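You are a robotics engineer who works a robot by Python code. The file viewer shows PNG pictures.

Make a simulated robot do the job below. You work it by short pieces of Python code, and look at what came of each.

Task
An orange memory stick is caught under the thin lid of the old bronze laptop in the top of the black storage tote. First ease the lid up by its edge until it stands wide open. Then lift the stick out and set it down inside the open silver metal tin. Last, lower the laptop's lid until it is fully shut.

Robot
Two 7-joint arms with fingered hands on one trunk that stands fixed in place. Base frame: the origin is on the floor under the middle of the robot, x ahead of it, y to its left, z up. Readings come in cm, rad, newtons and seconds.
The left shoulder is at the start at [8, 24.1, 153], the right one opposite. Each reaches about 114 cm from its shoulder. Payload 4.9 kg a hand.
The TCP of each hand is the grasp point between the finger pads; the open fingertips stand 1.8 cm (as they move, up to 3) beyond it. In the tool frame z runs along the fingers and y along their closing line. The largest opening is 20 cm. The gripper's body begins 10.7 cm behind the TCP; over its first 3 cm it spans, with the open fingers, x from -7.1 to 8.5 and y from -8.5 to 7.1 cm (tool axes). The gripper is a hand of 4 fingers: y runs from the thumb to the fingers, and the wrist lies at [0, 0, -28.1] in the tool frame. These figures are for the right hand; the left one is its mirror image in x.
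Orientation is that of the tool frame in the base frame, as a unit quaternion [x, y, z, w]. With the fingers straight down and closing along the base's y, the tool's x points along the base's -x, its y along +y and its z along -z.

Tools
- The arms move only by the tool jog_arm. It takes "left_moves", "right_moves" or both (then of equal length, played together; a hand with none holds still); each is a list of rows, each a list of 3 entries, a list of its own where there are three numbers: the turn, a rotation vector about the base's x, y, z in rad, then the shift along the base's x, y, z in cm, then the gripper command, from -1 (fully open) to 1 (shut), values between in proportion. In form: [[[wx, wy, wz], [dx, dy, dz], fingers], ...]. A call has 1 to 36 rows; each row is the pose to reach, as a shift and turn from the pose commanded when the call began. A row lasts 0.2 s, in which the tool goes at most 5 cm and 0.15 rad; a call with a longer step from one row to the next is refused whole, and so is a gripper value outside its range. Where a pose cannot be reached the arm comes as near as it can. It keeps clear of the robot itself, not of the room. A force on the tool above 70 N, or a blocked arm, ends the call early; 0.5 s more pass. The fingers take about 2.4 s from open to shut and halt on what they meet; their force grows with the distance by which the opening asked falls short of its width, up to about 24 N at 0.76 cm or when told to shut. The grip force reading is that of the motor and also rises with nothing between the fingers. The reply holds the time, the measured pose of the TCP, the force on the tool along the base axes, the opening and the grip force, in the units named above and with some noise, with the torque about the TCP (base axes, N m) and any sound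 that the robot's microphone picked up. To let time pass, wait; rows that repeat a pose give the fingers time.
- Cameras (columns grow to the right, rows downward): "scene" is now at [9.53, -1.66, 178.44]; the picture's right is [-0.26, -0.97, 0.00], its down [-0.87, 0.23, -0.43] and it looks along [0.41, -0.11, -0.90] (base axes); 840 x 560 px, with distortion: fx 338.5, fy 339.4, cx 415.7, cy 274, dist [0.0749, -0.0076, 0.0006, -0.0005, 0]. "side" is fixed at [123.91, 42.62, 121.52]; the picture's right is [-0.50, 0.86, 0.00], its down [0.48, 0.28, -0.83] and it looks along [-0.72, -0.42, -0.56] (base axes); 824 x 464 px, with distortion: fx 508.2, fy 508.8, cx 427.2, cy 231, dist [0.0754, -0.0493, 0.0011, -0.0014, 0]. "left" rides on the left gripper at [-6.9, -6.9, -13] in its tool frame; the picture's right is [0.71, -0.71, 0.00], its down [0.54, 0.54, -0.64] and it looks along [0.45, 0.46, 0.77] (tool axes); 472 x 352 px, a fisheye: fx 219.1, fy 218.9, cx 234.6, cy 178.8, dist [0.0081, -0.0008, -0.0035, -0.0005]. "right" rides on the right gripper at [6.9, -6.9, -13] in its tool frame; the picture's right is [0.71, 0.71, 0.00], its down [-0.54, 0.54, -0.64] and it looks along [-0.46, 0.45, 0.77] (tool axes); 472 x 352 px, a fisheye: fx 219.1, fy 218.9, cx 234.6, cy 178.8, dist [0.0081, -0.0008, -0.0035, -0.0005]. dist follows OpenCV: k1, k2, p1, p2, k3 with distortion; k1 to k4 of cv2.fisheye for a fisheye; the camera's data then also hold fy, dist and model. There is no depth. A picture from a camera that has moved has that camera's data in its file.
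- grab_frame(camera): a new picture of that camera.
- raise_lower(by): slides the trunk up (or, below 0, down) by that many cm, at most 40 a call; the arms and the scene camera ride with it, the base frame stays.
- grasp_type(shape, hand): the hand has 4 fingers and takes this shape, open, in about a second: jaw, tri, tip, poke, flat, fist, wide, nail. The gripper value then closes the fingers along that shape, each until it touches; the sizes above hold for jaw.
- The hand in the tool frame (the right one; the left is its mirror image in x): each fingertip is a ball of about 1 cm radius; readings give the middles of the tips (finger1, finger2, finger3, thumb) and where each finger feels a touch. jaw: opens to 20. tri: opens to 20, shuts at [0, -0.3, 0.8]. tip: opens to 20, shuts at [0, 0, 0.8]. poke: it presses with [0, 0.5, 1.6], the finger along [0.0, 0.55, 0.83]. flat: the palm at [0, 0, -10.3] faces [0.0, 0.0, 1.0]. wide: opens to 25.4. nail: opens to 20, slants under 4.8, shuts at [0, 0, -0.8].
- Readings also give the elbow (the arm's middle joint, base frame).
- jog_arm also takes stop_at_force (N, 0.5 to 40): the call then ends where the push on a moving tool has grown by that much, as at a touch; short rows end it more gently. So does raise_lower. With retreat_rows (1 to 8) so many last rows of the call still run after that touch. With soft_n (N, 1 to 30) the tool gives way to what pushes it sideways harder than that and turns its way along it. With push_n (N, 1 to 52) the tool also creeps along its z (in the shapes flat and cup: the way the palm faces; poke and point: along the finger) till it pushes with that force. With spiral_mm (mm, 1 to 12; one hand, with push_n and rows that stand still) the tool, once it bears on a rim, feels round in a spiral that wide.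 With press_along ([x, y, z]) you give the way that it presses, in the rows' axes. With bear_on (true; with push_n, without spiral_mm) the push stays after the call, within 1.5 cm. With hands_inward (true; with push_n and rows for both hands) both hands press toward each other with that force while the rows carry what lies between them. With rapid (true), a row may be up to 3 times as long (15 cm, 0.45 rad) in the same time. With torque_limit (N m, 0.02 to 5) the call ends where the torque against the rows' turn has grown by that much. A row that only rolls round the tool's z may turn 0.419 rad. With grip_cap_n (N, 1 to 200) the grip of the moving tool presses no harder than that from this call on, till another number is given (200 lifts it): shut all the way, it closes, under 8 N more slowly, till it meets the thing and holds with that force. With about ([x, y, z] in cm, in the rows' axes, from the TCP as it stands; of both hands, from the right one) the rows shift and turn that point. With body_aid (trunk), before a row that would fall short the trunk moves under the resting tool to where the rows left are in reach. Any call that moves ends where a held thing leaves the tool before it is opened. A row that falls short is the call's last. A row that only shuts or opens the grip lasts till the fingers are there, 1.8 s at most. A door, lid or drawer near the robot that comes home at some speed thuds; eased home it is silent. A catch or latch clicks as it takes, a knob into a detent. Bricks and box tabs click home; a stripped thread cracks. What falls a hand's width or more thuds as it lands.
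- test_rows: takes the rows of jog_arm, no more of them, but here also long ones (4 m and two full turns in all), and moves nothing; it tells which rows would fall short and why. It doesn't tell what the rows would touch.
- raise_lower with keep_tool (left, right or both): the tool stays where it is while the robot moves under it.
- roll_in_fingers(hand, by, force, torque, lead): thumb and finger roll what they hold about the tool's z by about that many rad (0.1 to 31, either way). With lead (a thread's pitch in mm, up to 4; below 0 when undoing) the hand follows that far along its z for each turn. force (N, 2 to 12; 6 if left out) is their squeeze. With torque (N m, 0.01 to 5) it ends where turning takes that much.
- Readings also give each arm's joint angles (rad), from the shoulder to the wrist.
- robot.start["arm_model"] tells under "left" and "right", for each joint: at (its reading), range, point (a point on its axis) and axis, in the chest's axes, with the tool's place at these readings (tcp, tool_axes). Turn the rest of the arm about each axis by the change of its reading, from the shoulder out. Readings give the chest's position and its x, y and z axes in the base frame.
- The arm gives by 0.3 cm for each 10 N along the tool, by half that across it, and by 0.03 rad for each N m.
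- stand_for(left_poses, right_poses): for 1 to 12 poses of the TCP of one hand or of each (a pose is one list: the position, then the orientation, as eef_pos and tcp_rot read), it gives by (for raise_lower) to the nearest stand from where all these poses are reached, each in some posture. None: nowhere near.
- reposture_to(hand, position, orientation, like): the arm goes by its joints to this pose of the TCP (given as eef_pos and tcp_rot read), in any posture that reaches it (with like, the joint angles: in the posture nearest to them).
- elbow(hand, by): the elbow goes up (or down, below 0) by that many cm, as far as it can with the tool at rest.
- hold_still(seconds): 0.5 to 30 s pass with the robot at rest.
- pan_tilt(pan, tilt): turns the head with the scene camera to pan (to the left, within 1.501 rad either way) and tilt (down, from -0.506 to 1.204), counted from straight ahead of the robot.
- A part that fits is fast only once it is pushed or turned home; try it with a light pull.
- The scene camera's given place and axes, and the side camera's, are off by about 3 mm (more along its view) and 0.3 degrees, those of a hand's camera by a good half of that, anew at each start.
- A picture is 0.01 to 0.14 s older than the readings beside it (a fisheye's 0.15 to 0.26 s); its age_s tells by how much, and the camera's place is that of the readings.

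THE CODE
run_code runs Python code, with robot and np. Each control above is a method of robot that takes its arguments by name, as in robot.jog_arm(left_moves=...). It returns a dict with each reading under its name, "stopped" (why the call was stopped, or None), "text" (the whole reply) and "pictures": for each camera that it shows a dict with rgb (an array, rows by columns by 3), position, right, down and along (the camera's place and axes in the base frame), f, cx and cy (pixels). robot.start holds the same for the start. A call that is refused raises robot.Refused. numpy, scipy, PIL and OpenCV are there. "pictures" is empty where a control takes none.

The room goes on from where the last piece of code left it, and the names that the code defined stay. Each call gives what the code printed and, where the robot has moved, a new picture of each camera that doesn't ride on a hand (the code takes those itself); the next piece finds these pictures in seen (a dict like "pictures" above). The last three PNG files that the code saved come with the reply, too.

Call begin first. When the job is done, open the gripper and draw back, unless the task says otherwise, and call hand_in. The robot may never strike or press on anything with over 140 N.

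Request:
begin()

```text
The code runs in /workdir/runs/start0.
time_s: 0.0
left_eef_pos: [55.7, 18.48, 93.19]
left_tcp_rot: [0.0, 1.0, 0.0, -0.001]
left_wrist_force: [-0.4, -0.2, -0.5]
left_torque: [0.0, 0.01, -0.01]
left_grip_width: 19.98
left_gripper_force: 0.1
left_shape: jaw
left_fingertips: [[-10.97, -0.01, 0.77], [0.08, 11.03, 0.87], [11.03, 0.0, 0.73], [0.03, -10.99, 0.78]]
left_joint angles: [-0.084, 0.084, -0.035, 1.873, 0.003, -1.953, 1.689]
left_elbow: [15.65, 23.45, 108.45]
right_eef_pos: [60.68, -33.5, 95.95]
right_tcp_rot: [0.0, 1.0, 0.0, 0.0]
right_wrist_force: [-0.1, 0.4, -0.4]
right_torque: [-0.05, 0.02, -0.01]
right_grip_width: 20.0
right_gripper_force: 0.0
right_shape: jaw
right_fingertips: [[10.9, -0.04, 0.72], [-0.05, 10.94, 0.8], [-10.84, 0.01, 0.76], [0.01, -11.03, 0.8]]
right_joint angles: [0.127, 0.222, 0.056, 1.77, -0.012, -1.988, -1.759]
right_elbow: [21.82, -26.13, 110.17]
trunk travel left (down, up): [-54.8, 29.2]
chest position: [0.6, -0.14, 153.89]
chest axes: [[1.0, -0.0002, -0.0034], [0.0002, 1.0, 0.0004], [0.0034, -0.0004, 1.0]]
head pan, tilt: [-0.26, 1.124]
at 0 s; pictures: scene, side
```

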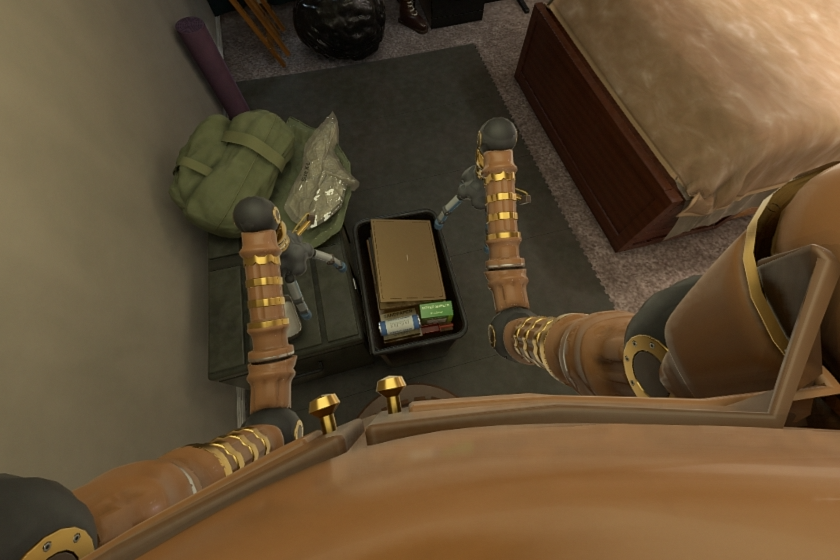

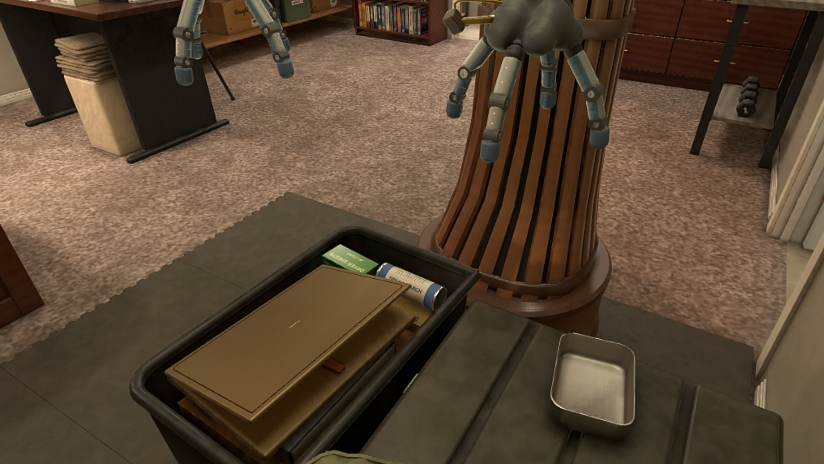

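```python
import numpy as np, cv2, json
from PIL import Image
print(robot.start.keys())
print(robot.start['arm_model'])
for k,v in robot.start['pictures'].items():
    print(k,{a:b for a,b in v.items() if a!='rgb'})
def crop(rgb,box,s,name):
    im=Image.fromarray(rgb).crop(box)
    im=im.resize((int(im.width*s),int(im.height*s)),Image.BICUBIC); im.save(name)
P0=robot.start['pictures']
crop(P0['scene']['rgb'],(280,180,500,380),5,'a.png')
crop(P0['side']['rgb'],(120,220,500,464),3.5,'b.png')
r=robot.grab_frame(camera='left'); print(r.keys()); Image.fromarray(r['pictures']['left']['rgb']).resize((944,704),Image.BICUBIC).save('c.png')
print({a:b for a,b in r['pictures']['left'].items() if a!='rgb'})
```

```text
dict_keys(['stopped', 'text', 'time_s', 'left_eef_pos', 'left_tcp_rot', 'left_wrist_force', 'left_torque', 'left_grip_width', 'left_gripper_force', 'left_shape', 'left_fingertips', 'left_joint angles', 'left_elbow', 'right_eef_pos', 'right_tcp_rot', 'right_wrist_force', 'right_torque', 'right_grip_width', 'right_gripper_force', 'right_shape', 'right_fingertips', 'right_joint angles', 'right_elbow', 'trunk travel left (down, up)', 'chest position', 'chest axes', 'head pan, tilt', 'pictures', 'arm_model'])
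{'left': {'at': [-0.08308, 0.08343, -0.03526, 1.87274, 0.00279, -1.9539, 1.68983], 'range': [[-1.8675, 1.8675], [-1.15192, 2.16421], [-2.56563, 2.56563], [0.03491, 2.56563], [-2.86234, 2.86234], [-2.00713, 2.00713], [-3.00197, 3.00197]], 'point': [[7.45, 24.16, 10.16], [7.49, 24.16, -0.87], [8.65, 24.06, -14.24], [15.45, 23.34, -45.06], [29.14, 21.71, -43.89], [54.94, 18.62, -33.25], [54.98, 18.61, -40.25]], 'axis': [[-0.0034, 0.0004, 1.0], [-0.083, -0.9965, 0.0001], [-0.0864, 0.0073, 0.9962], [-0.118, -0.993, -0.0029], [-0.9188, 0.1103, -0.379], [-0.119, -0.9929, -0.0003], [-0.0057, 0.0003, 1.0]], 'slides': [False, False, False, False, False, False, False], 'tcp': [55.09, 18.61, -61.32], 'tool_axes': [[-1.0, 0.0002, -0.0057], [0.0002, 1.0, -0.0003], [0.0057, -0.0003, -1.0]]}, 'right': {'at': [0.12776, 0.22148, 0.05637, 1.76976, -0.01292, -1.98863, -1.75859], 'range': [[-1.8675, 1.8675], [-1.15192, 2.16421], [-2.56563, 2.56563], [0.03491, 2.56563], [-2.86234, 2.86234], [-2.00713, 2.00713], [-3.00197, 3.00197]], 'point': [[7.45, -24.03, 10.18], [7.49, -24.03, -0.85], [10.45, -24.41, -13.93], [21.34, -26.05, -43.52], [34.85, -28.56, -41.87], [59.99, -33.35, -30.33], [60.03, -33.36, -37.33]], 'axis': [[0.0034, -0.0004, -1.0], [-0.1275, -0.9918, 0.0], [0.2211, -0.0284, -0.9748], [-0.1817, -0.9833, -0.0126], [0.8956, -0.1707, 0.4109], [-0.1869, -0.9824, -0.0007], [0.0057, -0.0003, -1.0]], 'slides': [False, False, False, False, False, False, False], 'tcp': [60.15, -33.36, -58.41], 'tool_axes': [[-1.0, 0.0003, -0.0057], [0.0003, 1.0, -0.0003], [0.0057, -0.0003, -1.0]]}}
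scene {'position': array([  9.53,  -1.66, 178.44]), 'right': array([-2.575e-01, -9.663e-01,  5.000e-04]), 'down': array([-0.8732,  0.2325, -0.4284]), 'along': array([ 0.4138, -0.1107, -0.9036]), 'f': 338.5, 'cx': 415.7, 'cy': 274.0, 'fy': 339.4, 'dist': array([ 0.0749, -0.0076,  0.0006, -0.0005,  0.    ]), 'model': 'radial', 'age_s': 0.025}
right {'position': array([ 54.08, -40.43, 108.82]), 'right': array([-7.067e-01,  7.075e-01,  4.000e-04]), 'down': array([0.5422, 0.5412, 0.6427]), 'along': array([ 0.4545,  0.4544, -0.7661]), 'f': 219.1, 'cx': 234.6, 'cy': 178.8, 'fy': 218.9, 'dist': array([ 0.0081, -0.0008, -0.0035, -0.0005]), 'model': 'fisheye', 'age_s': 0.16}
left {'position': array([ 62.73,  11.56, 105.95]), 'right': array([-7.075e-01, -7.067e-01,  3.000e-04]), 'down': array([-0.5411,  0.542 ,  0.643 ]), 'along': array([-0.4547,  0.4547, -0.7659]), 'f': 219.1, 'cx': 234.6, 'cy': 178.8, 'fy': 218.9, 'dist': array([ 0.0081, -0.0008, -0.0035, -0.0005]), 'model': 'fisheye', 'age_s': 0.209}
side {'position': array([123.91,  42.62, 121.52]), 'right': array([-0.5035,  0.864 ,  0.    ]), 'down': array([ 0.4832,  0.2816, -0.8289]), 'along': array([-0.7162, -0.4174, -0.5593]), 'f': 508.2, 'cx': 427.2, 'cy': 231.0, 'fy': 508.8, 'dist': array([ 0.0754, -0.0493,  0.0011, -0.0014,  0.    ]), 'model': 'radial', 'age_s': 0.054}
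dict_keys(['stopped', 'text', 'taken', 'pictures'])
{'position': array([ 62.73,  11.56, 105.95]), 'right': array([-7.075e-01, -7.067e-01,  3.000e-04]), 'down': array([-0.5411,  0.542 ,  0.643 ]), 'along': array([-0.4547,  0.4547, -0.7659]), 'f': 219.1, 'cx': 234.6, 'cy': 178.8, 'fy': 218.9, 'dist': array([ 0.0081, -0.0008, -0.0035, -0.0005]), 'model': 'fisheye', 'age_s': 0.209}
at 0 s; pictures: a.png, b.png, c.png
```

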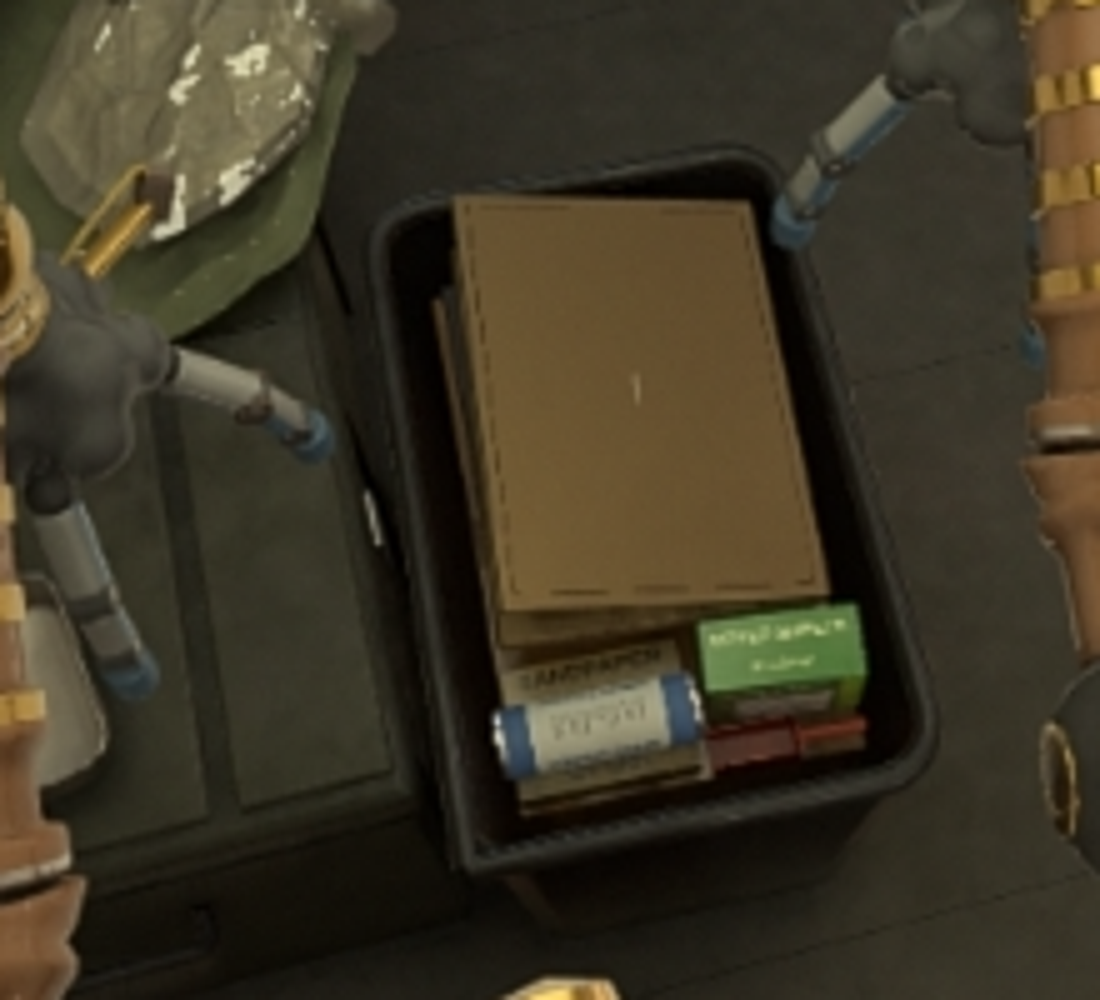

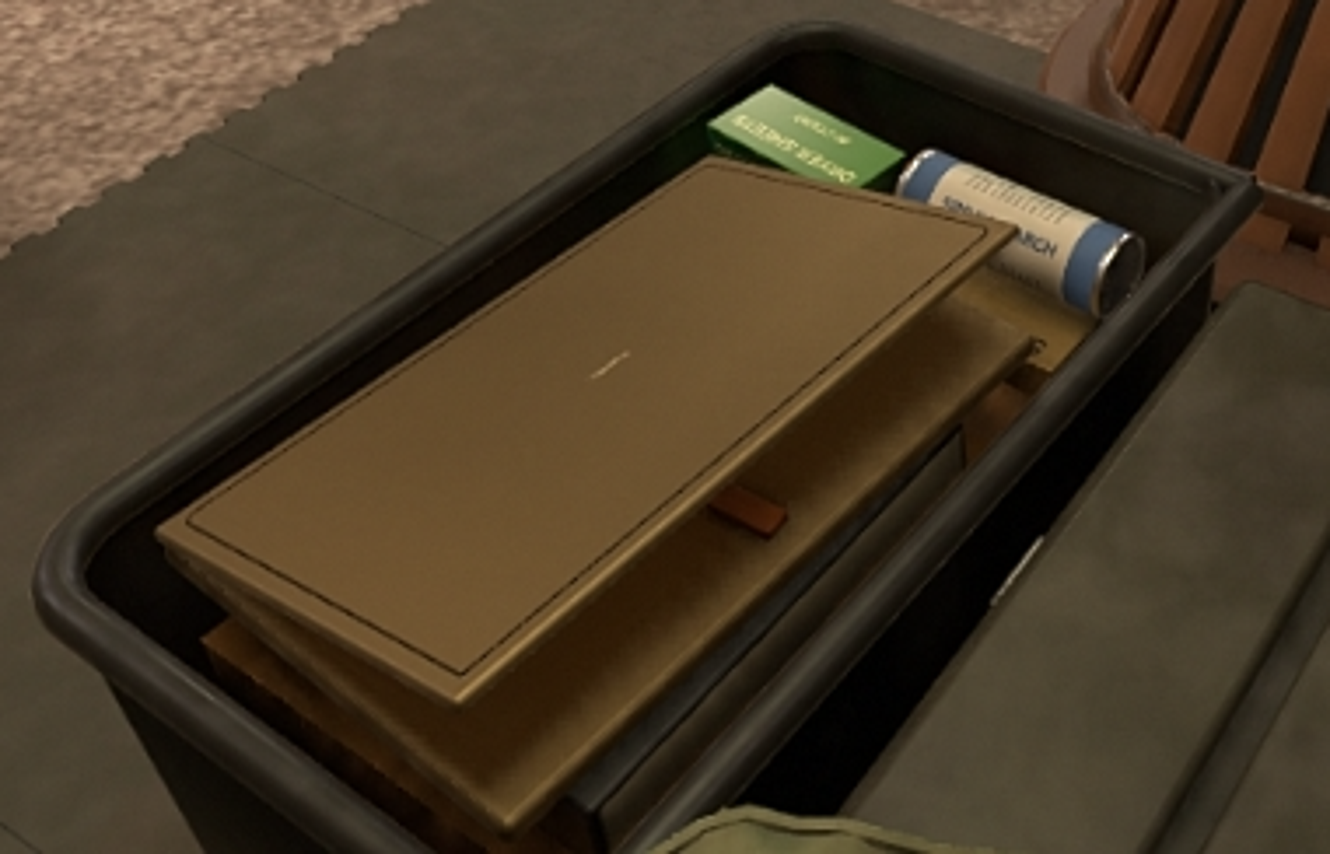

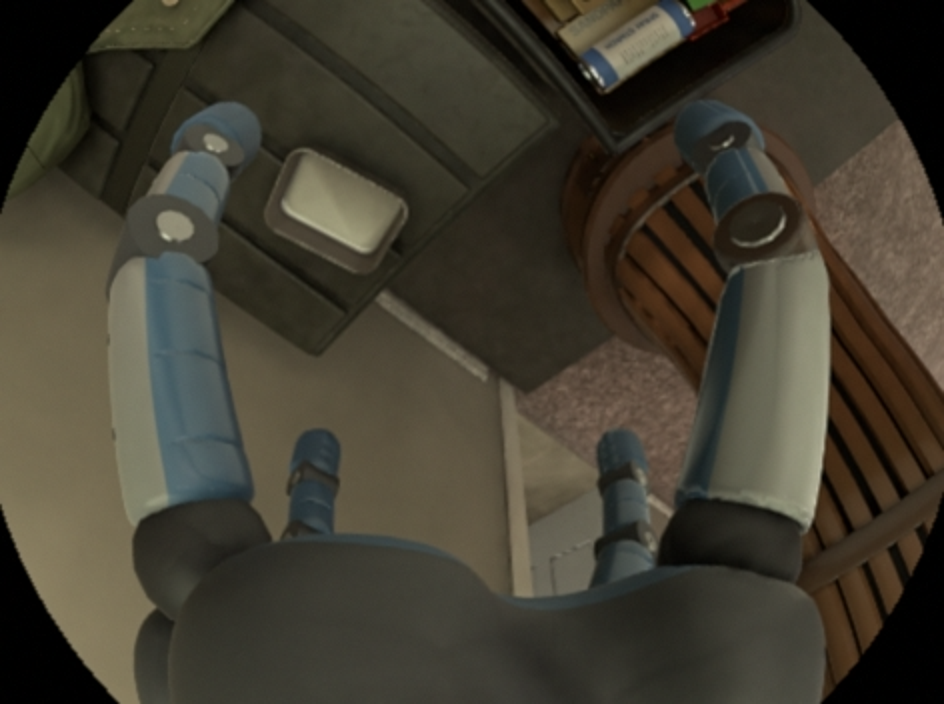

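```python
from scipy.spatial.transform import Rotation as Rot
np.set_printoptions(precision=3,suppress=True,linewidth=160)
def Kof(c): return np.array([[c['f'],0,c['cx']],[0,c.get('fy',c['f']),c['cy']],[0,0,1.]])
def Rof(c): return np.array([c['right'],c['down'],c['along']])
def ray(c,uv):
    p=np.array([[uv]],float)
    if c.get('model')=='fisheye':
        x=(uv[0]-c['cx'])/c['f']; y=(uv[1]-c['cy'])/c['fy']; td=np.hypot(x,y); k=c['dist']; t=td
        for i in range(30): t=td/(1+k[0]*t**2+k[1]*t**4+k[2]*t**6+k[3]*t**8)
        d=np.array([np.sin(t)*x/max(td,1e-9),np.sin(t)*y/max(td,1e-9),np.cos(t)])
    else:
        n=cv2.undistortPoints(p,Kof(c),np.array(c['dist']))[0,0]; d=np.array([n[0],n[1],1.])
    d=Rof(c).T@d
    return np.array(c['position'],float),d/np.linalg.norm(d)
def proj(c,P):
    P=np.atleast_2d(np.array(P,float)); q=(P-c['position'])@Rof(c).T
    if c.get('model')=='fisheye':
        r=np.hypot(q[:,0],q[:,1]); t=np.arctan2(r,q[:,2]); k=c['dist']
        td=t*(1+k[0]*t**2+k[1]*t**4+k[2]*t**6+k[3]*t**8)
        return np.stack([c['cx']+c['f']*td*q[:,0]/np.maximum(r,1e-9),c['cy']+c['fy']*td*q[:,1]/np.maximum(r,1e-9)],1)
    return cv2.projectPoints(q.reshape(-1,1,3),np.zeros(3),np.zeros(3),Kof(c),np.array(c['dist']))[0].reshape(-1,2)
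def tri(*obs):
    A=np.zeros((3,3));b=np.zeros(3);rs=[]
    for c,uv in obs:
        o,d=ray(c,uv);M=np.eye(3)-np.outer(d,d);A+=M;b+=M@o;rs.append((o,M))
    p=np.linalg.solve(A,b)
    return p,[round(float(np.linalg.norm(M@(p-o))),2) for o,M in rs]
def onz(c,uv,z):
    o,d=ray(c,uv);return o+d*(z-o[2])/d[2]
def uc(uv,org,s): return (org[0]+(uv[0]+.5)/s-.5,org[1]+(uv[1]+.5)/s-.5)
A=lambda u,v:(P0['scene'],uc((u,v),(280,180),5))
B=lambda u,v:(P0['side'],uc((u,v),(120,220),3.5))
C=lambda u,v:(P0['left'],uc((u,v),(0,0),2))
for n,a,b in [('lid far free',(455,197),(460,697)),('lid far hinge',(750,202),(157,530)),('lid near hinge',(830,595),(710,157)),('lid near free',(502,610),(1018,225)),('logo',(637,388),(610,365)),('base near free',(502,647),(1033,340)),('green far right',(858,603),(708,124)),('green nr',(866,672),(772,85)),('tote nl',(467,868),(1255,180))]:
    print(n,*tri(A(*a),B(*b)))
crop(P0['side']['rgb'],(520,310,680,460),6,'a.png')
crop(P0['left']['rgb'],(110,55,230,155),8,'b.png')
Image.fromarray(P0['right']['rgb']).resize((944,704),Image.BICUBIC).save('c.png')
```

```text
lid far free [95.796 -4.297 55.86 ] [0.36, 0.36]
lid far hinge [ 93.231 -30.325  48.782] [0.48, 0.48]
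lid near hinge [ 54.881 -26.247  48.589] [0.34, 0.34]
lid near free [57.779 -0.113 55.731] [0.28, 0.28]
logo [ 75.514 -15.287  52.447] [0.33, 0.33]
base near free [57.912  0.741 47.351] [0.37, 0.37]
green far right [ 53.171 -27.892  49.66 ] [0.5, 0.5]
green nr [ 47.492 -26.826  49.72 ] [0.39, 0.39]
tote nl [40.573  6.93  49.995] [0.37, 0.37]
at 0 s; pictures: a.png, b.png, c.png
```

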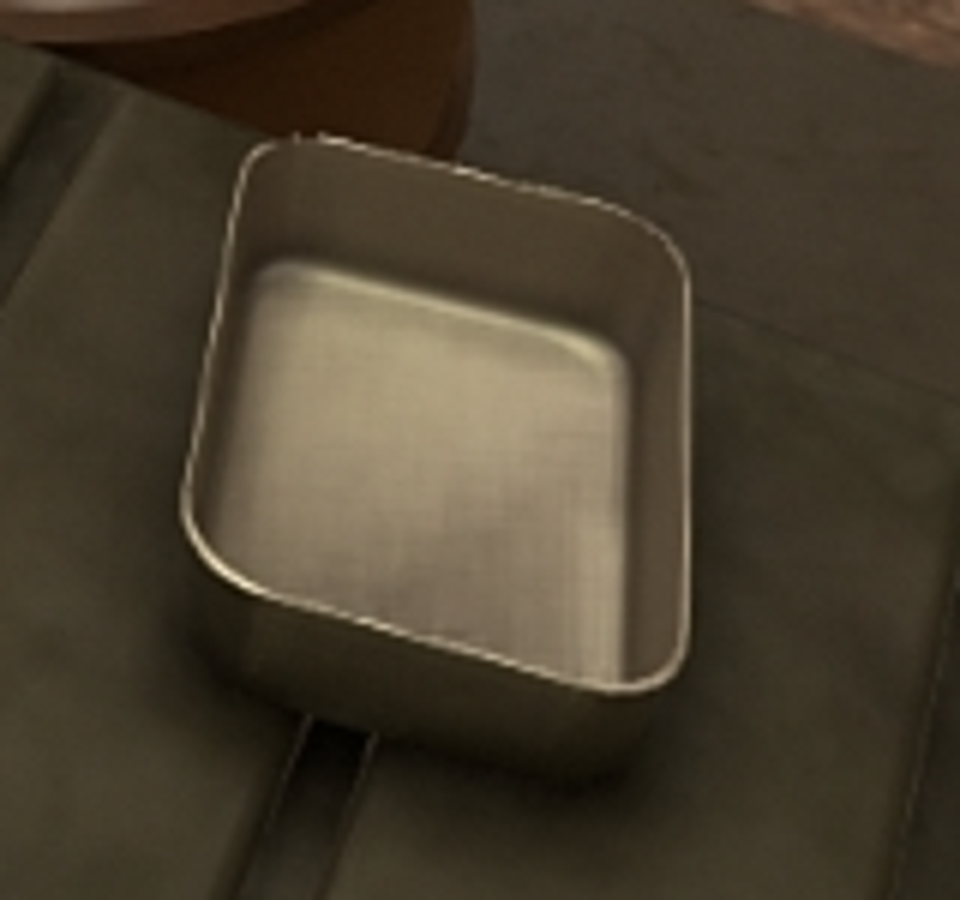

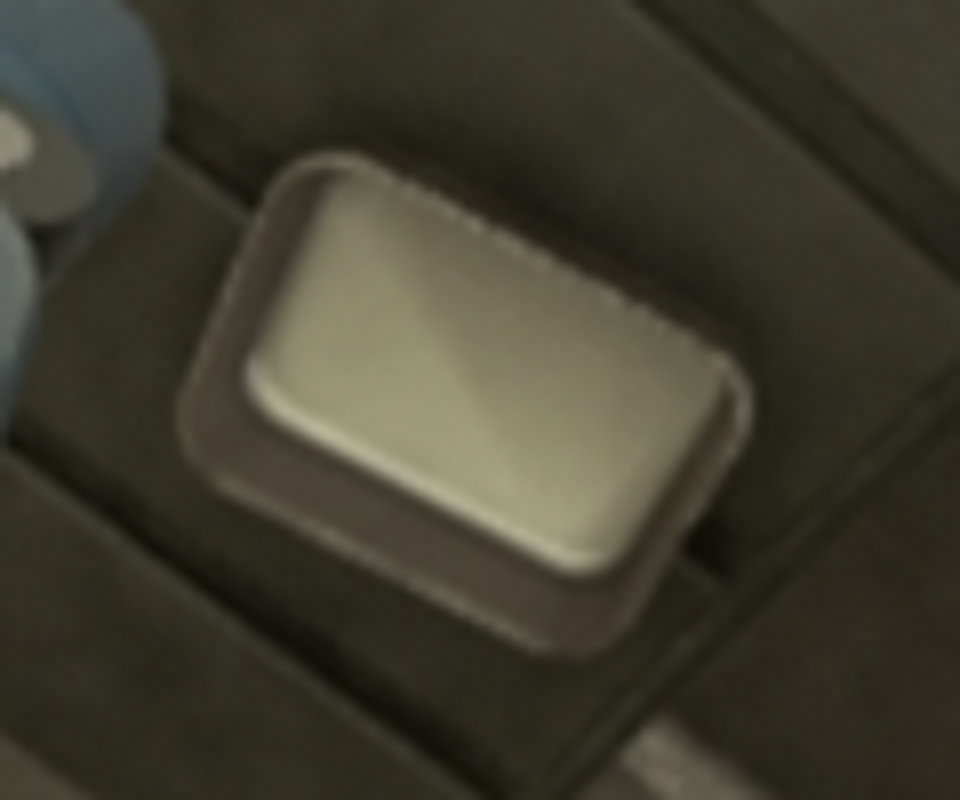

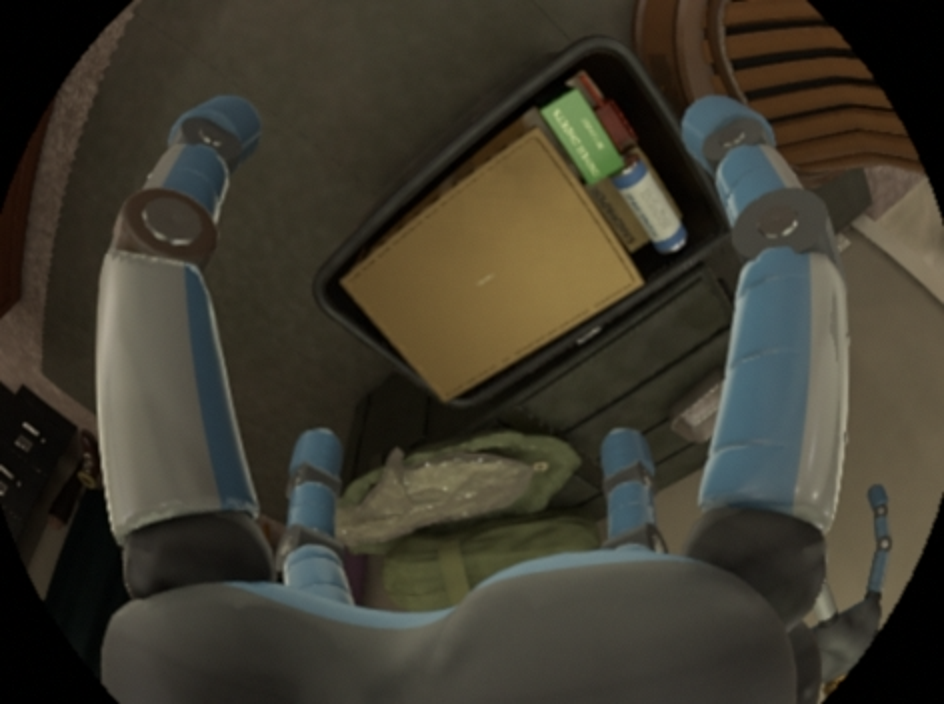

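```python
D=lambda u,v:(P0['side'],uc((u,v),(520,310),6))
E=lambda u,v:(P0['left'],uc((u,v),(110,55),8))
F=lambda u,v:(P0['right'],uc((u,v),(0,0),2))
for n,a,b in [('tin near right',(262,148),(748,385)),('tin near left',(672,238),(570,658)),('tin far left',(672,675),(182,445)),('tin far right',(203,560),(325,153))]:
    print(n,*tri(D(*a),E(*b)))
for n,a,b,f in [('lid far free',(455,197),(460,697),(445,401)),('lid far hinge',(750,202),(157,530),(341,283)),('lid near hinge',(830,595),(710,157),(536,128)),('lid near free',(502,610),(1018,225),(643,283)),('logo',(637,388),(610,365),(486,280))]:
    print(n,*tri(A(*a),B(*b),F(*f)), *tri(B(*b),F(*f)))
print('stick end',onz(*B(779,523),48.0), onz(*B(720,497),48.0))
r=robot.grasp_type(shape='poke',hand='left'); print(r['text'])
r=robot.grasp_type(shape='nail',hand='right'); print(r['text'])
```

```text
tin near right [54.893 30.399 54.746] [0.24, 0.24]
tin near left [53.076 41.6   55.396] [0.24, 0.24]
tin far left [67.84  44.428 55.272] [0.46, 0.46]
tin far right [69.702 33.438 54.44 ] [0.34, 0.34]
lid far free [95.819 -4.551 55.461] [0.43, 0.46, 0.32] [95.605 -4.6   55.215] [0.3, 0.3]
lid far hinge [ 93.263 -30.525  48.615] [0.44, 0.56, 0.21] [ 93.11  -30.487  48.389] [0.35, 0.35]
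lid near hinge [ 54.942 -26.484  48.359] [0.23, 0.53, 0.34] [ 54.794 -26.469  48.168] [0.42, 0.42]
lid near free [57.663 -0.358 55.309] [0.39, 0.43, 0.39] [57.369 -0.379 55.047] [0.32, 0.32]
logo [ 75.438 -15.514  52.146] [0.4, 0.39, 0.28] [ 75.217 -15.538  51.892] [0.22, 0.22]
stick end [76.666 -2.942 48.   ] [76.831 -6.756 48.   ]
time_s: 1.6
left_eef_pos: [55.67, 18.48, 93.21]
left_tcp_rot: [0.0, 1.0, 0.001, -0.001]
left_wrist_force: [1.0, -0.8, 0.2]
left_torque: [-0.02, -0.03, -0.01]
left_grip_width: 0.02
left_gripper_force: 0.1
left_shape: poke
left_fingertips: [[-3.32, -0.03, -3.65], [-0.02, 3.26, -3.42], [3.27, -0.01, -3.68], [0.02, 0.19, 0.68]]
left_joint angles: [-0.084, 0.084, -0.035, 1.873, 0.002, -1.955, 1.689]
left_elbow: [15.65, 23.45, 108.45]
right_eef_pos: [60.67, -33.51, 95.99]
right_tcp_rot: [0.0, 1.0, 0.001, 0.0]
right_wrist_force: [-0.1, -0.5, -0.2]
right_torque: [0.01, -0.02, -0.01]
right_grip_width: 20.0
right_gripper_force: 0.1
right_shape: jaw
right_fingertips: [[10.9, -0.04, 0.72], [-0.05, 10.94, 0.8], [-10.84, 0.01, 0.76], [0.01, -11.03, 0.8]]
right_joint angles: [0.129, 0.222, 0.056, 1.77, -0.012, -1.99, -1.759]
right_elbow: [21.82, -26.13, 110.17]
trunk travel left (down, up): [-54.8, 29.2]
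chest position: [0.6, -0.14, 153.89]
chest axes: [[1.0, 0.0, -0.0034], [0.0, 1.0, 0.0004], [0.0034, -0.0004, 1.0]]
head pan, tilt: [-0.26, 1.124]
time_s: 2.5
left_eef_pos: [55.67, 18.48, 93.2]
left_tcp_rot: [0.0, 1.0, 0.001, -0.001]
left_wrist_force: [-0.2, -0.5, 0.0]
left_torque: [-0.02, 0.03, 0.02]
left_grip_width: 0.02
left_gripper_force: 0.0
left_shape: poke
left_fingertips: [[-3.37, -0.06, -3.94], [0.05, 3.47, -3.88], [3.42, 0.06, -3.93], [-0.02, 0.03, 0.85]]
left_joint angles: [-0.084, 0.084, -0.035, 1.873, 0.002, -1.955, 1.689]
left_elbow: [15.65, 23.45, 108.45]
right_eef_pos: [60.67, -33.51, 95.99]
right_tcp_rot: [0.0, 1.0, 0.001, 0.0]
right_wrist_force: [0.1, 0.0, 0.2]
right_torque: [0.02, 0.0, -0.02]
right_grip_width: 20.0
right_gripper_force: 0.0
right_shape: nail
right_fingertips: [[14.01, -0.05, -0.8], [-0.05, 10.94, 0.8], [-14.03, -0.03, -0.86], [0.01, -11.03, 0.8]]
right_joint angles: [0.129, 0.222, 0.056, 1.77, -0.012, -1.99, -1.759]
right_elbow: [21.82, -26.13, 110.17]
trunk travel left (down, up): [-54.8, 29.2]
chest position: [0.6, -0.14, 153.89]
chest axes: [[1.0, 0.0, -0.0034], [0.0, 1.0, 0.0004], [0.0034, -0.0004, 1.0]]
head pan, tilt: [-0.26, 1.124]
at 2 s; pictures: scene, side
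```

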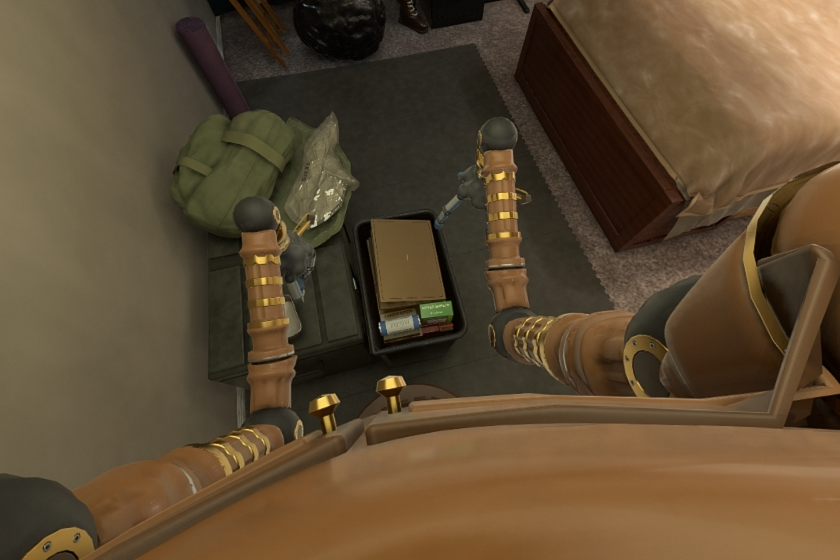

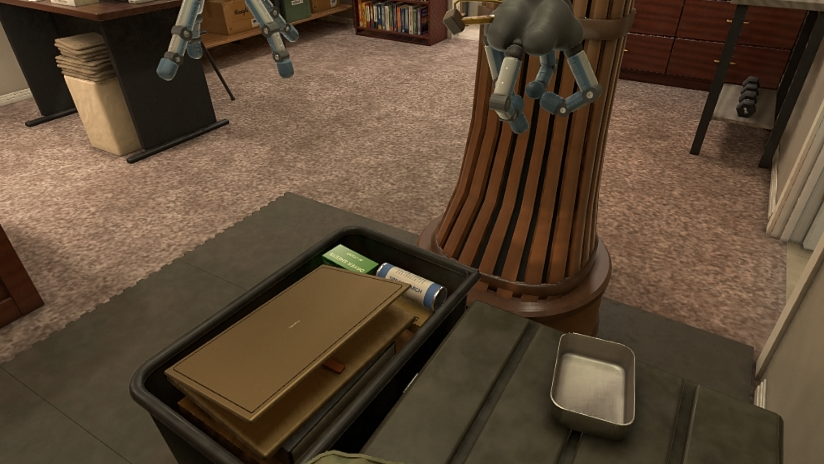

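```python
Z=[0,0,0]
for sh in ['nail','tip']:
    r=robot.grasp_type(shape=sh,hand='right')
    for g in [0,0.5,0.65,0.8,1.0]:
        r=robot.jog_arm(right_moves=[[Z,Z,g]]*3)
        print(sh,g,r['right_grip_width'],r['right_fingertips'],r['right_eef_pos'])
        if g==0.65:
            s=robot.grab_frame(camera='side')['pictures']['side']; crop(s['rgb'],(100,0,380,140),4,f'{sh}.png')
```

```text
nail 0 9.91 [[14.46, 0.02, -1.38], [0.05, 5.99, 0.82], [-14.53, -0.04, -1.32], [-0.12, -6.02, 0.8]] [60.64, -33.32, 95.82]
nail 0.5 4.88 [[14.42, 0.03, -1.18], [-0.04, 3.56, -0.71], [-14.35, -0.02, -1.18], [0.01, -3.45, -0.56]] [60.65, -33.32, 95.82]
nail 0.65 3.45 [[14.42, 0.03, -1.18], [0.15, 2.71, -0.69], [-14.35, -0.02, -1.18], [0.03, -2.66, -0.77]] [60.65, -33.32, 95.82]
nail 0.8 1.95 [[14.43, 0.01, -1.04], [-0.01, 1.87, -0.78], [-14.46, -0.04, -1.11], [0.05, -1.93, -0.8]] [60.65, -33.32, 95.82]
nail 1.0 0.02 [[12.88, -0.01, -0.09], [0.05, 0.69, -0.85], [-12.88, 0.0, -0.05], [-0.03, -0.58, -0.95]] [60.65, -33.32, 95.82]
tip 0 9.99 [[14.65, -0.05, -1.35], [-0.02, 5.86, 0.77], [-14.6, -0.11, -1.31], [-0.04, -6.0, 0.79]] [60.65, -33.32, 95.82]
tip 0.5 5.07 [[14.39, -0.01, -1.33], [0.05, 3.43, 0.77], [-14.46, 0.02, -1.31], [-0.08, -3.38, 0.88]] [60.65, -33.32, 95.82]
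tip 0.65 3.43 [[14.57, 0.01, -1.28], [-0.06, 2.64, 0.82], [-14.6, -0.05, -1.28], [-0.04, -2.7, 0.78]] [60.65, -33.32, 95.82]
tip 0.8 1.94 [[14.57, 0.01, -1.28], [0.02, 1.94, 0.8], [-14.6, -0.05, -1.28], [-0.01, -2.01, 0.84]] [60.65, -33.32, 95.82]
tip 1.0 0.01 [[13.03, 0.01, -0.03], [-0.02, 0.81, 0.82], [-13.08, 0.03, -0.03], [0.03, -0.51, 0.68]] [60.65, -33.32, 95.82]
at 23 s; pictures: scene, side, nail.png, tip.png
```

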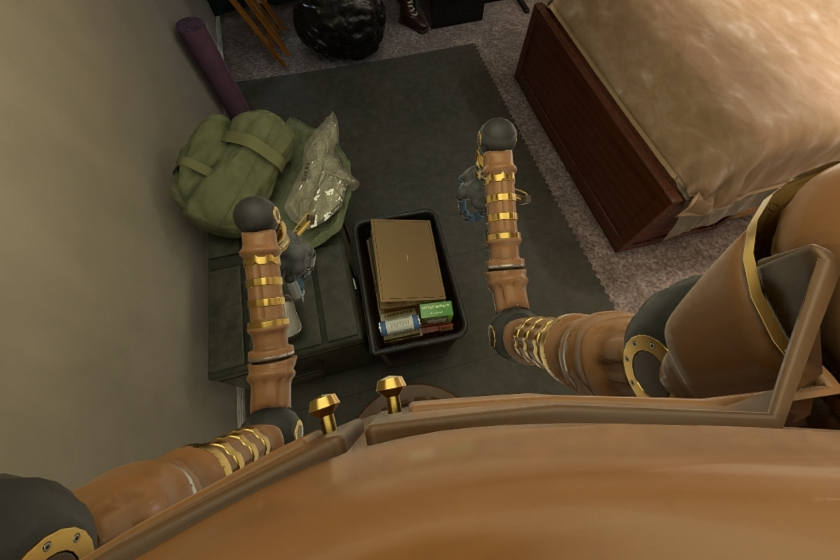

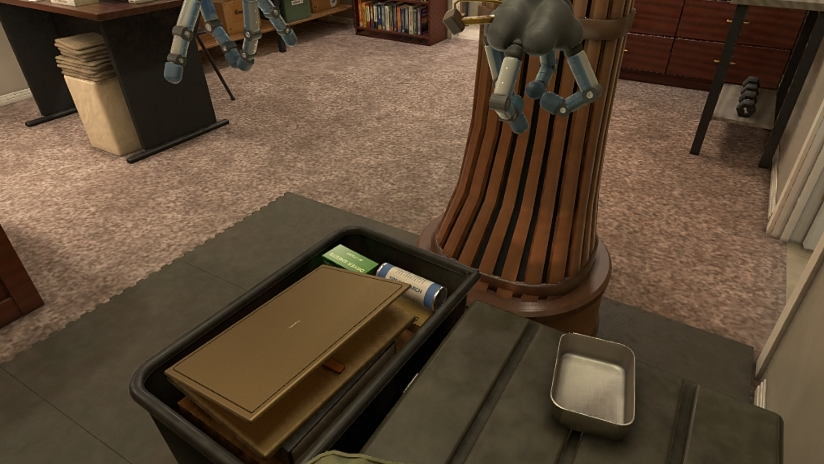

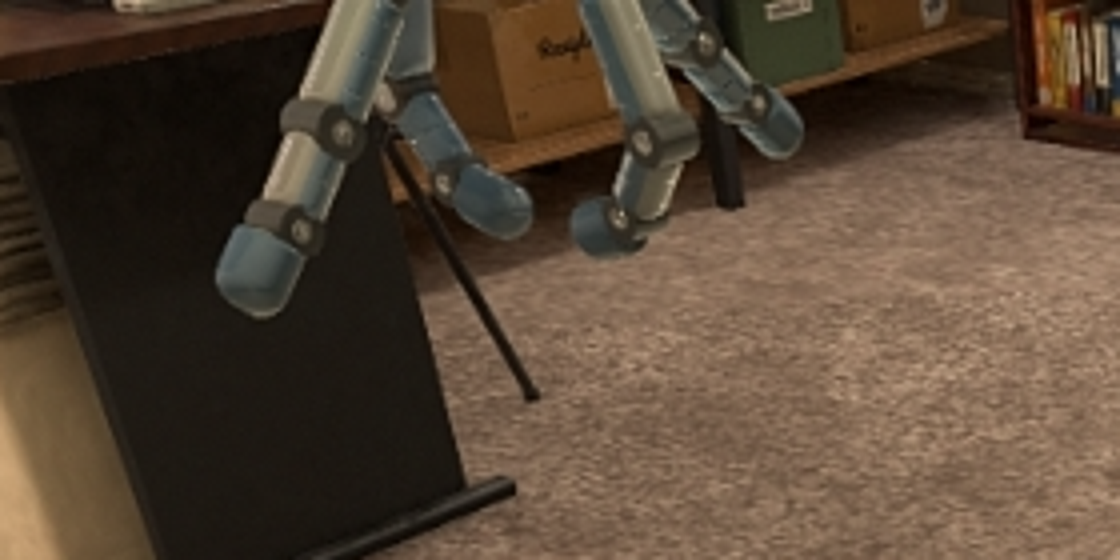

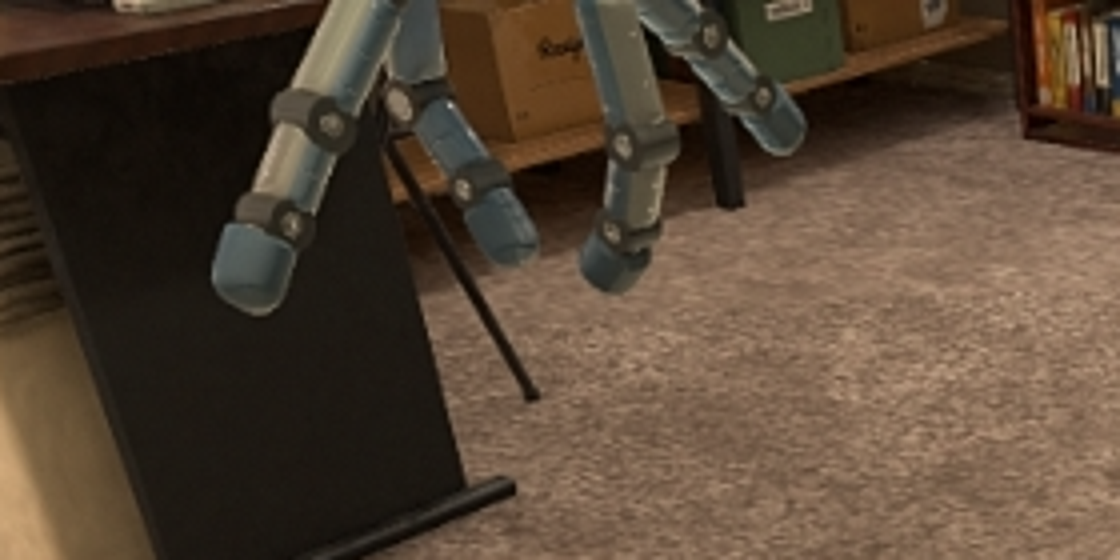

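```python
r=robot.grasp_type(shape='jaw',hand='right')
last=r
yaw=np.radians(-6.0)
U=np.array([np.cos(yaw),np.sin(yaw),0]); N=np.array([-np.sin(yaw),np.cos(yaw),0]); UP=np.array([0,0,1.])
H=np.array([74.1,-28.0,47.6])   # rough hinge middle
def ori(alpha):
    a=np.radians(alpha); z=-N*np.cos(a)-UP*np.sin(a); y=-N*np.sin(a)+UP*np.cos(a); x=np.cross(y,z)
    return Rot.from_matrix(np.array([x,y,z]).T)
def arc(th,rad,off,du=0):
    t=np.radians(th); e=N*np.cos(t)+UP*np.sin(t); m=-N*np.sin(t)+UP*np.cos(t)
    return H+rad*e+off*m+du*U
print(ori(50).as_quat())
poses=[list(arc(t,25,-1))+list(ori(50).as_quat()) for t in [10,30,60,90,115]]
poses+= [[76,-6,47.5]+list(ori(90).as_quat()),[61,37,51]+list(ori(90).as_quat())]
print(np.array(poses))
print(robot.stand_for(left_poses=poses))
for n,a,b,f in [('tote far right rim',(762,160),(45,590),(318,285))]:
    print(n,*tri(A(*a),B(*b),F(*f)))
for uv in [(1250,182),(1000,450),(800,675),(650,835)]: print(onz(*B(*uv),50))
for uv in [(465,865),(420,560),(380,280)]: print(onz(*A(*uv),50))
```

```text
[ 0.938 -0.049 -0.018  0.342]
[[ 76.692  -3.342  50.956   0.938  -0.049  -0.018   0.342]
 [ 76.415  -5.971  59.234   0.938  -0.049  -0.018   0.342]
 [ 75.497 -14.707  68.751   0.938  -0.049  -0.018   0.342]
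 [ 74.205 -27.005  72.6     0.938  -0.049  -0.018   0.342]
 [ 73.09  -37.606  70.68    0.938  -0.049  -0.018   0.342]
 [ 76.     -6.     47.5     0.999  -0.052  -0.      0.   ]
 [ 61.     37.     51.      0.999  -0.052  -0.      0.   ]]
{'stopped': None, 'text': 'by: None', 'by': None, 'pictures': {}}
tote far right rim [ 97.832 -33.15   47.306] [0.81, 0.39, 0.51]
[40.805  7.09  50.   ]
[68.179  5.422 50.   ]
[84.557  4.765 50.   ]
[94.02   4.092 50.   ]
[40.967  6.69  50.   ]
[66.155  5.237 50.   ]
[93.296  3.453 50.   ]
at 25 s; pictures: scene, side
```

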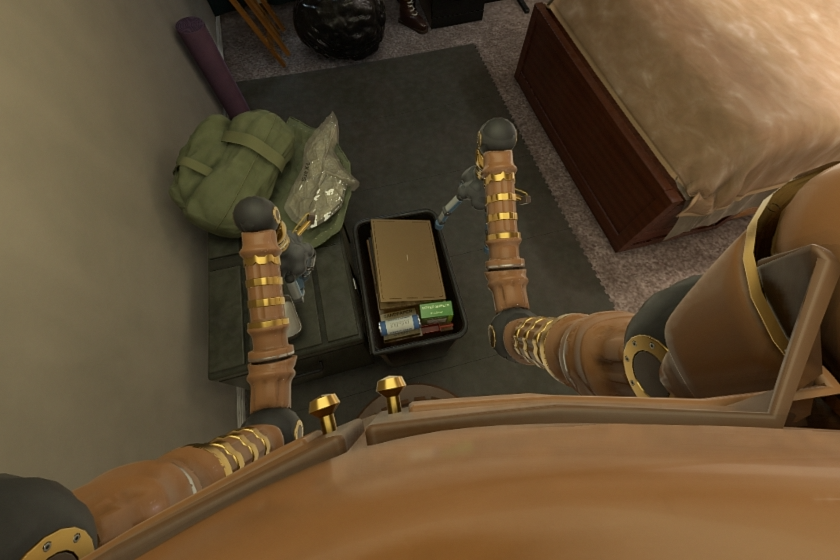

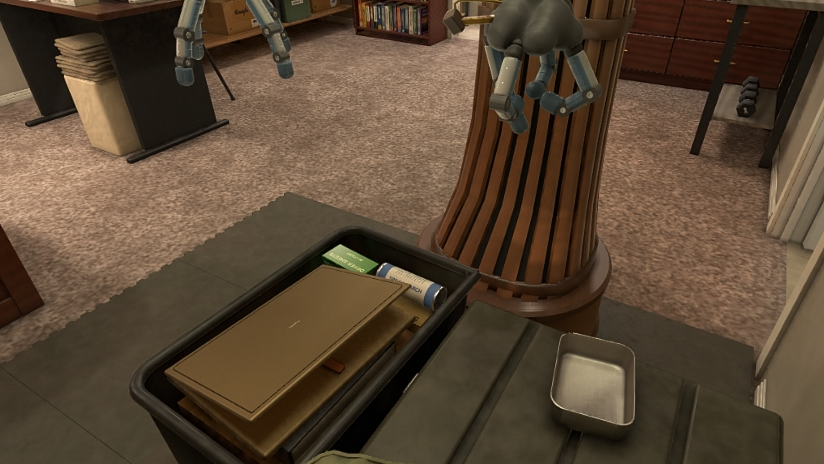

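```python
for p in poses:
    print(np.array(p[:3]),robot.stand_for(left_poses=[[float(x) for x in p]])['text'])
for al in [30,40,60,70]:
    print(al,[robot.stand_for(left_poses=[[float(x) for x in list(arc(t,25,-1))+list(ori(al).as_quat())]])['by'] for t in [10,60,90,115]])
```

```text
[76.692 -3.342 50.956] by: -50.0
[76.415 -5.971 59.234] by: -50.0
[ 75.497 -14.707  68.751] by: -50.0
[ 74.205 -27.005  72.6  ] by: -50.0
[ 73.09  -37.606  70.68 ] by: None
[76.  -6.  47.5] by: -50.0
[61 37 51] by: -40.0
30 [-50.0, -50.0, -50.0, None]
40 [-50.0, -50.0, -50.0, None]
60 [-50.0, -50.0, -50.0, None]
70 [-50.0, -50.0, -50.0, None]
at 25 s; pictures: scene, side
```

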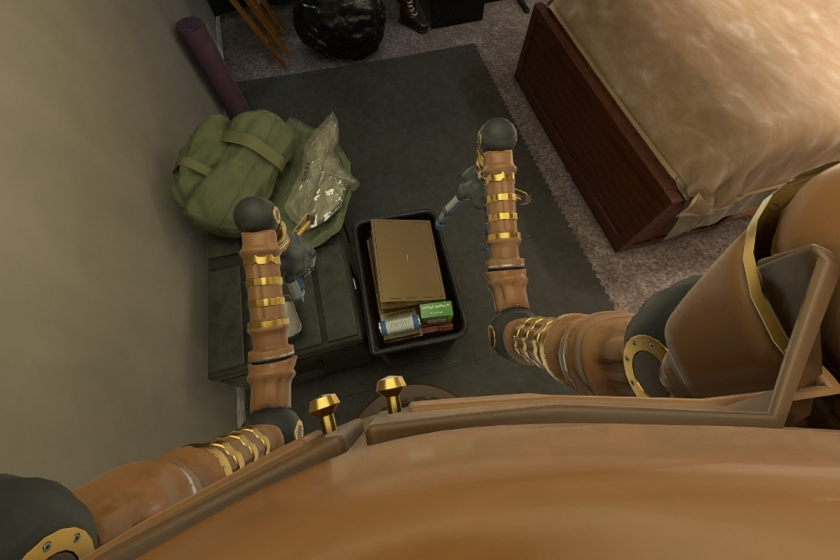

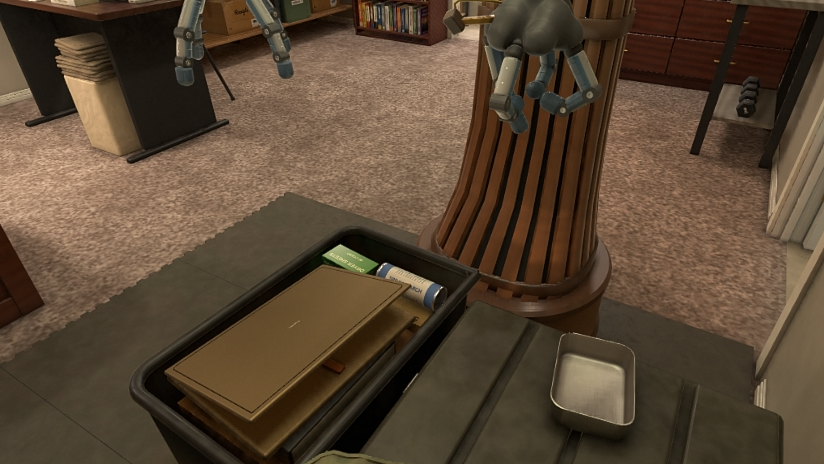

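```python
G={'left':1.0,'right':-1.0}
def pose(h): return np.array(last[h+'_eef_pos'],float),Rot.from_quat(last[h+'_tcp_rot'])
def brief(r,h):
    print('t',r.get('time_s'),'stop',r['stopped'],'| pos',r[h+'_eef_pos'],'rot',r[h+'_tcp_rot'],'F',r[h+'_wrist_force'],'T',r[h+'_torque'],'w',r[h+'_grip_width'],'gf',r[h+'_gripper_force'])
    for l in r['text'].split('\n'):
        k=l.split(':')[0]
        if not (k.startswith(('left_','right_','time_s','chest','head pan','trunk travel')) and not 'touch' in l): print('   >>',l)
def mkrows(h,way,step=3.0,astep=0.1,g=None):
    p0,R0=pose(h); rows=[]; pa,Ra=p0,R0
    g=G[h] if g is None else g
    for pb,Rb in way:
        pb=pa if pb is None else np.array(pb,float); Rb=Ra if Rb is None else Rb
        w=(Rb*Ra.inv()).as_rotvec()
        n=max(1,int(np.ceil(max(np.linalg.norm(pb-pa)/step,np.linalg.norm(w)/astep))))
        for i in range(1,n+1):
            p=pa+(pb-pa)*i/n; R=Rot.from_rotvec(w*i/n)*Ra
            rows.append([[float(x) for x in (R*R0.inv()).as_rotvec()],[float(x) for x in p-p0],float(g)])
        pa,Ra=pb,Rb
    return rows
def go(h,way,step=3.0,astep=0.1,g=None,hold=0,**kw):
    global last
    rows=mkrows(h,way,step,astep,g); rows+= [rows[-1]]*hold
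    r=robot.jog_arm(**{h+'_moves':rows},**kw); last=r
    if g is not None: G[h]=g
    brief(r,h); return r
def test(h,way,step=4.5,astep=0.14):
    r=robot.test_rows(**{h+'_moves':mkrows(h,way,step,astep)}); print(r['text']); return r
def snap(cam,name=None,s=2,box=None):
    c=robot.grab_frame(camera=cam)['pictures'][cam]
    if name: crop(c['rgb'],box or (0,0,c['rgb'].shape[1],c['rgb'].shape[0]),s,name)
    return c
def Rz(d): return Rot.from_euler('z',d,degrees=True)
print('bed corner',onz(P0['scene'],(618,250),0),onz(P0['scene'],(517,75),0))
for yw in [15,30]:
  for du in [0,-5]:
    print(yw,du,[robot.stand_for(left_poses=[[float(x) for x in list(arc(t,25,-1,du))+list((Rz(yw)*ori(50)).as_quat())]])['by'] for t in [10,60,90,115,130]])
Rdown=Rot.from_quat([0,1,0,0])
Rr=Rot.from_euler('y',-55,degrees=True)*Rdown
print(Rr.as_matrix())
test('right',[([62,-55,128],Rr)])
test('left',[([62,18,105],Rz(-90)*Rdown),([68,12,118],Rz(10)*ori(50))])
test('left',[([62,18,105],Rz(90)*Rdown),([68,12,118],Rz(10)*ori(50))])
```

```text
bed corner [  75.701 -142.745    0.   ] [ 236.084 -143.701    0.   ]
15 0 [-50.0, -50.0, -50.0, None, None]
15 -5 [-50.0, -40.0, -40.0, -30.0, None]
30 0 [-50.0, -40.0, -50.0, -30.0, None]
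30 -5 [-50.0, -30.0, -40.0, -30.0, None]
[[-0.574  0.     0.819]
 [ 0.     1.     0.   ]
 [-0.819  0.    -0.574]]
every row is in reach
right fingertips at the last pose, as now bent (base frame): [[56.4, -55.1, 118.6], [62.8, -44.3, 127.6], [69.0, -55.1, 136.6], [62.8, -66.0, 127.6]]
every row is in reach
left fingertips at the last pose, as now bent (base frame): [[64.4, 14.4, 120.8], [68.0, 12.0, 123.0], [71.2, 14.8, 120.8], [68.0, 11.6, 117.2]]
left hand would fall short: row 20, 21, 22, 23, 24, 25 (row 20: joint 7 at its end (1 is at the shoulder); short by 1.1 cm and 0.122 rad; another posture of the arm reaches the last pose; with body_aid the robot looks for a place from which the rows are in reach)
left fingertips at the last pose, as now bent (base frame): [[64.4, 14.4, 120.8], [68.0, 12.0, 123.0], [71.2, 14.8, 120.8], [68.0, 11.6, 117.2]]
at 25 s; pictures: scene, side
```

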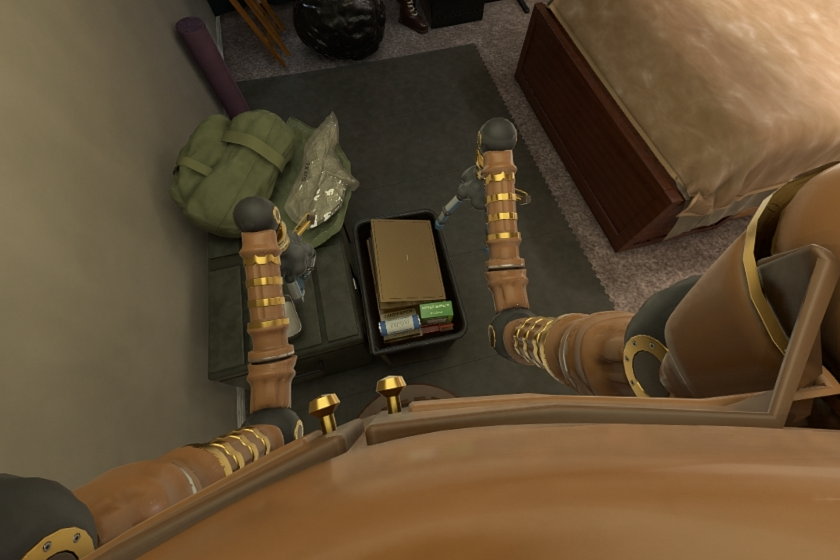

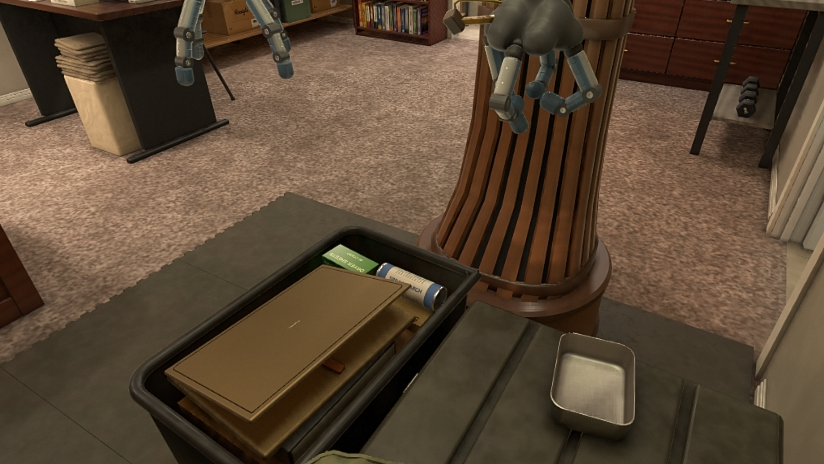

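```python
print('wall',onz(P0['scene'],(240,410),5),onz(P0['scene'],(210,380),49),onz(P0['scene'],(209,262),49),onz(P0['scene'],(218,20),5),onz(P0['side'],(760,380),5),onz(P0['side'],(780,415),49))
go('right',[([62,-55,128],Rr)])
go('left',[([62,18,105],Rz(-90)*Rdown)],step=3,astep=0.12); print(last['left_elbow'],last['left_joint angles'])
go('left',[([66,8,120],Rz(15)*ori(50))],step=3,astep=0.12); print(last['left_elbow'],last['left_joint angles'])
```

```text
wall [42.588 73.917  5.   ] [47.278 64.503 49.   ] [96.486 64.741 49.   ] [349.485  73.141   5.   ] [-7.936 74.259  5.   ] [48.294 65.368 49.   ]
t 28.2 stop None | pos [62.1, -55.06, 127.98] rot [0.003, 0.887, 0.0, 0.462] F [0.1, -0.8, -0.2] T [0.04, 0.01, -0.03] w 20.03 gf 0.2
   >> right joints allow a turn about the tool's z of: [6.283, -1.047]
t 32.9 stop None | pos [61.92, 18.09, 104.91] rot [0.706, 0.708, -0.003, -0.001] F [0.7, -0.7, -0.6] T [0.05, -0.02, -0.02] w 0.02 gf 0.1
   >> left joints allow a turn about the tool's z of: [4.189, -2.269]
[34.13, 48.69, 125.43] [0.869, 0.909, -1.52, 1.873, 0.942, -1.792, 0.915]
t 36.0 stop None | pos [66.08, 7.97, 119.97] rot [0.936, 0.073, 0.027, 0.342] F [0.5, 0.5, 0.2] T [-0.03, -0.01, -0.01] w 0.02 gf 0.2
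   >> left joints allow a turn about the tool's z of: [2.443, -3.665]
[33.14, 52.36, 128.49] [0.951, 0.976, -1.377, 1.922, 1.426, -1.328, -0.578]
at 36 s; pictures: scene, side
```

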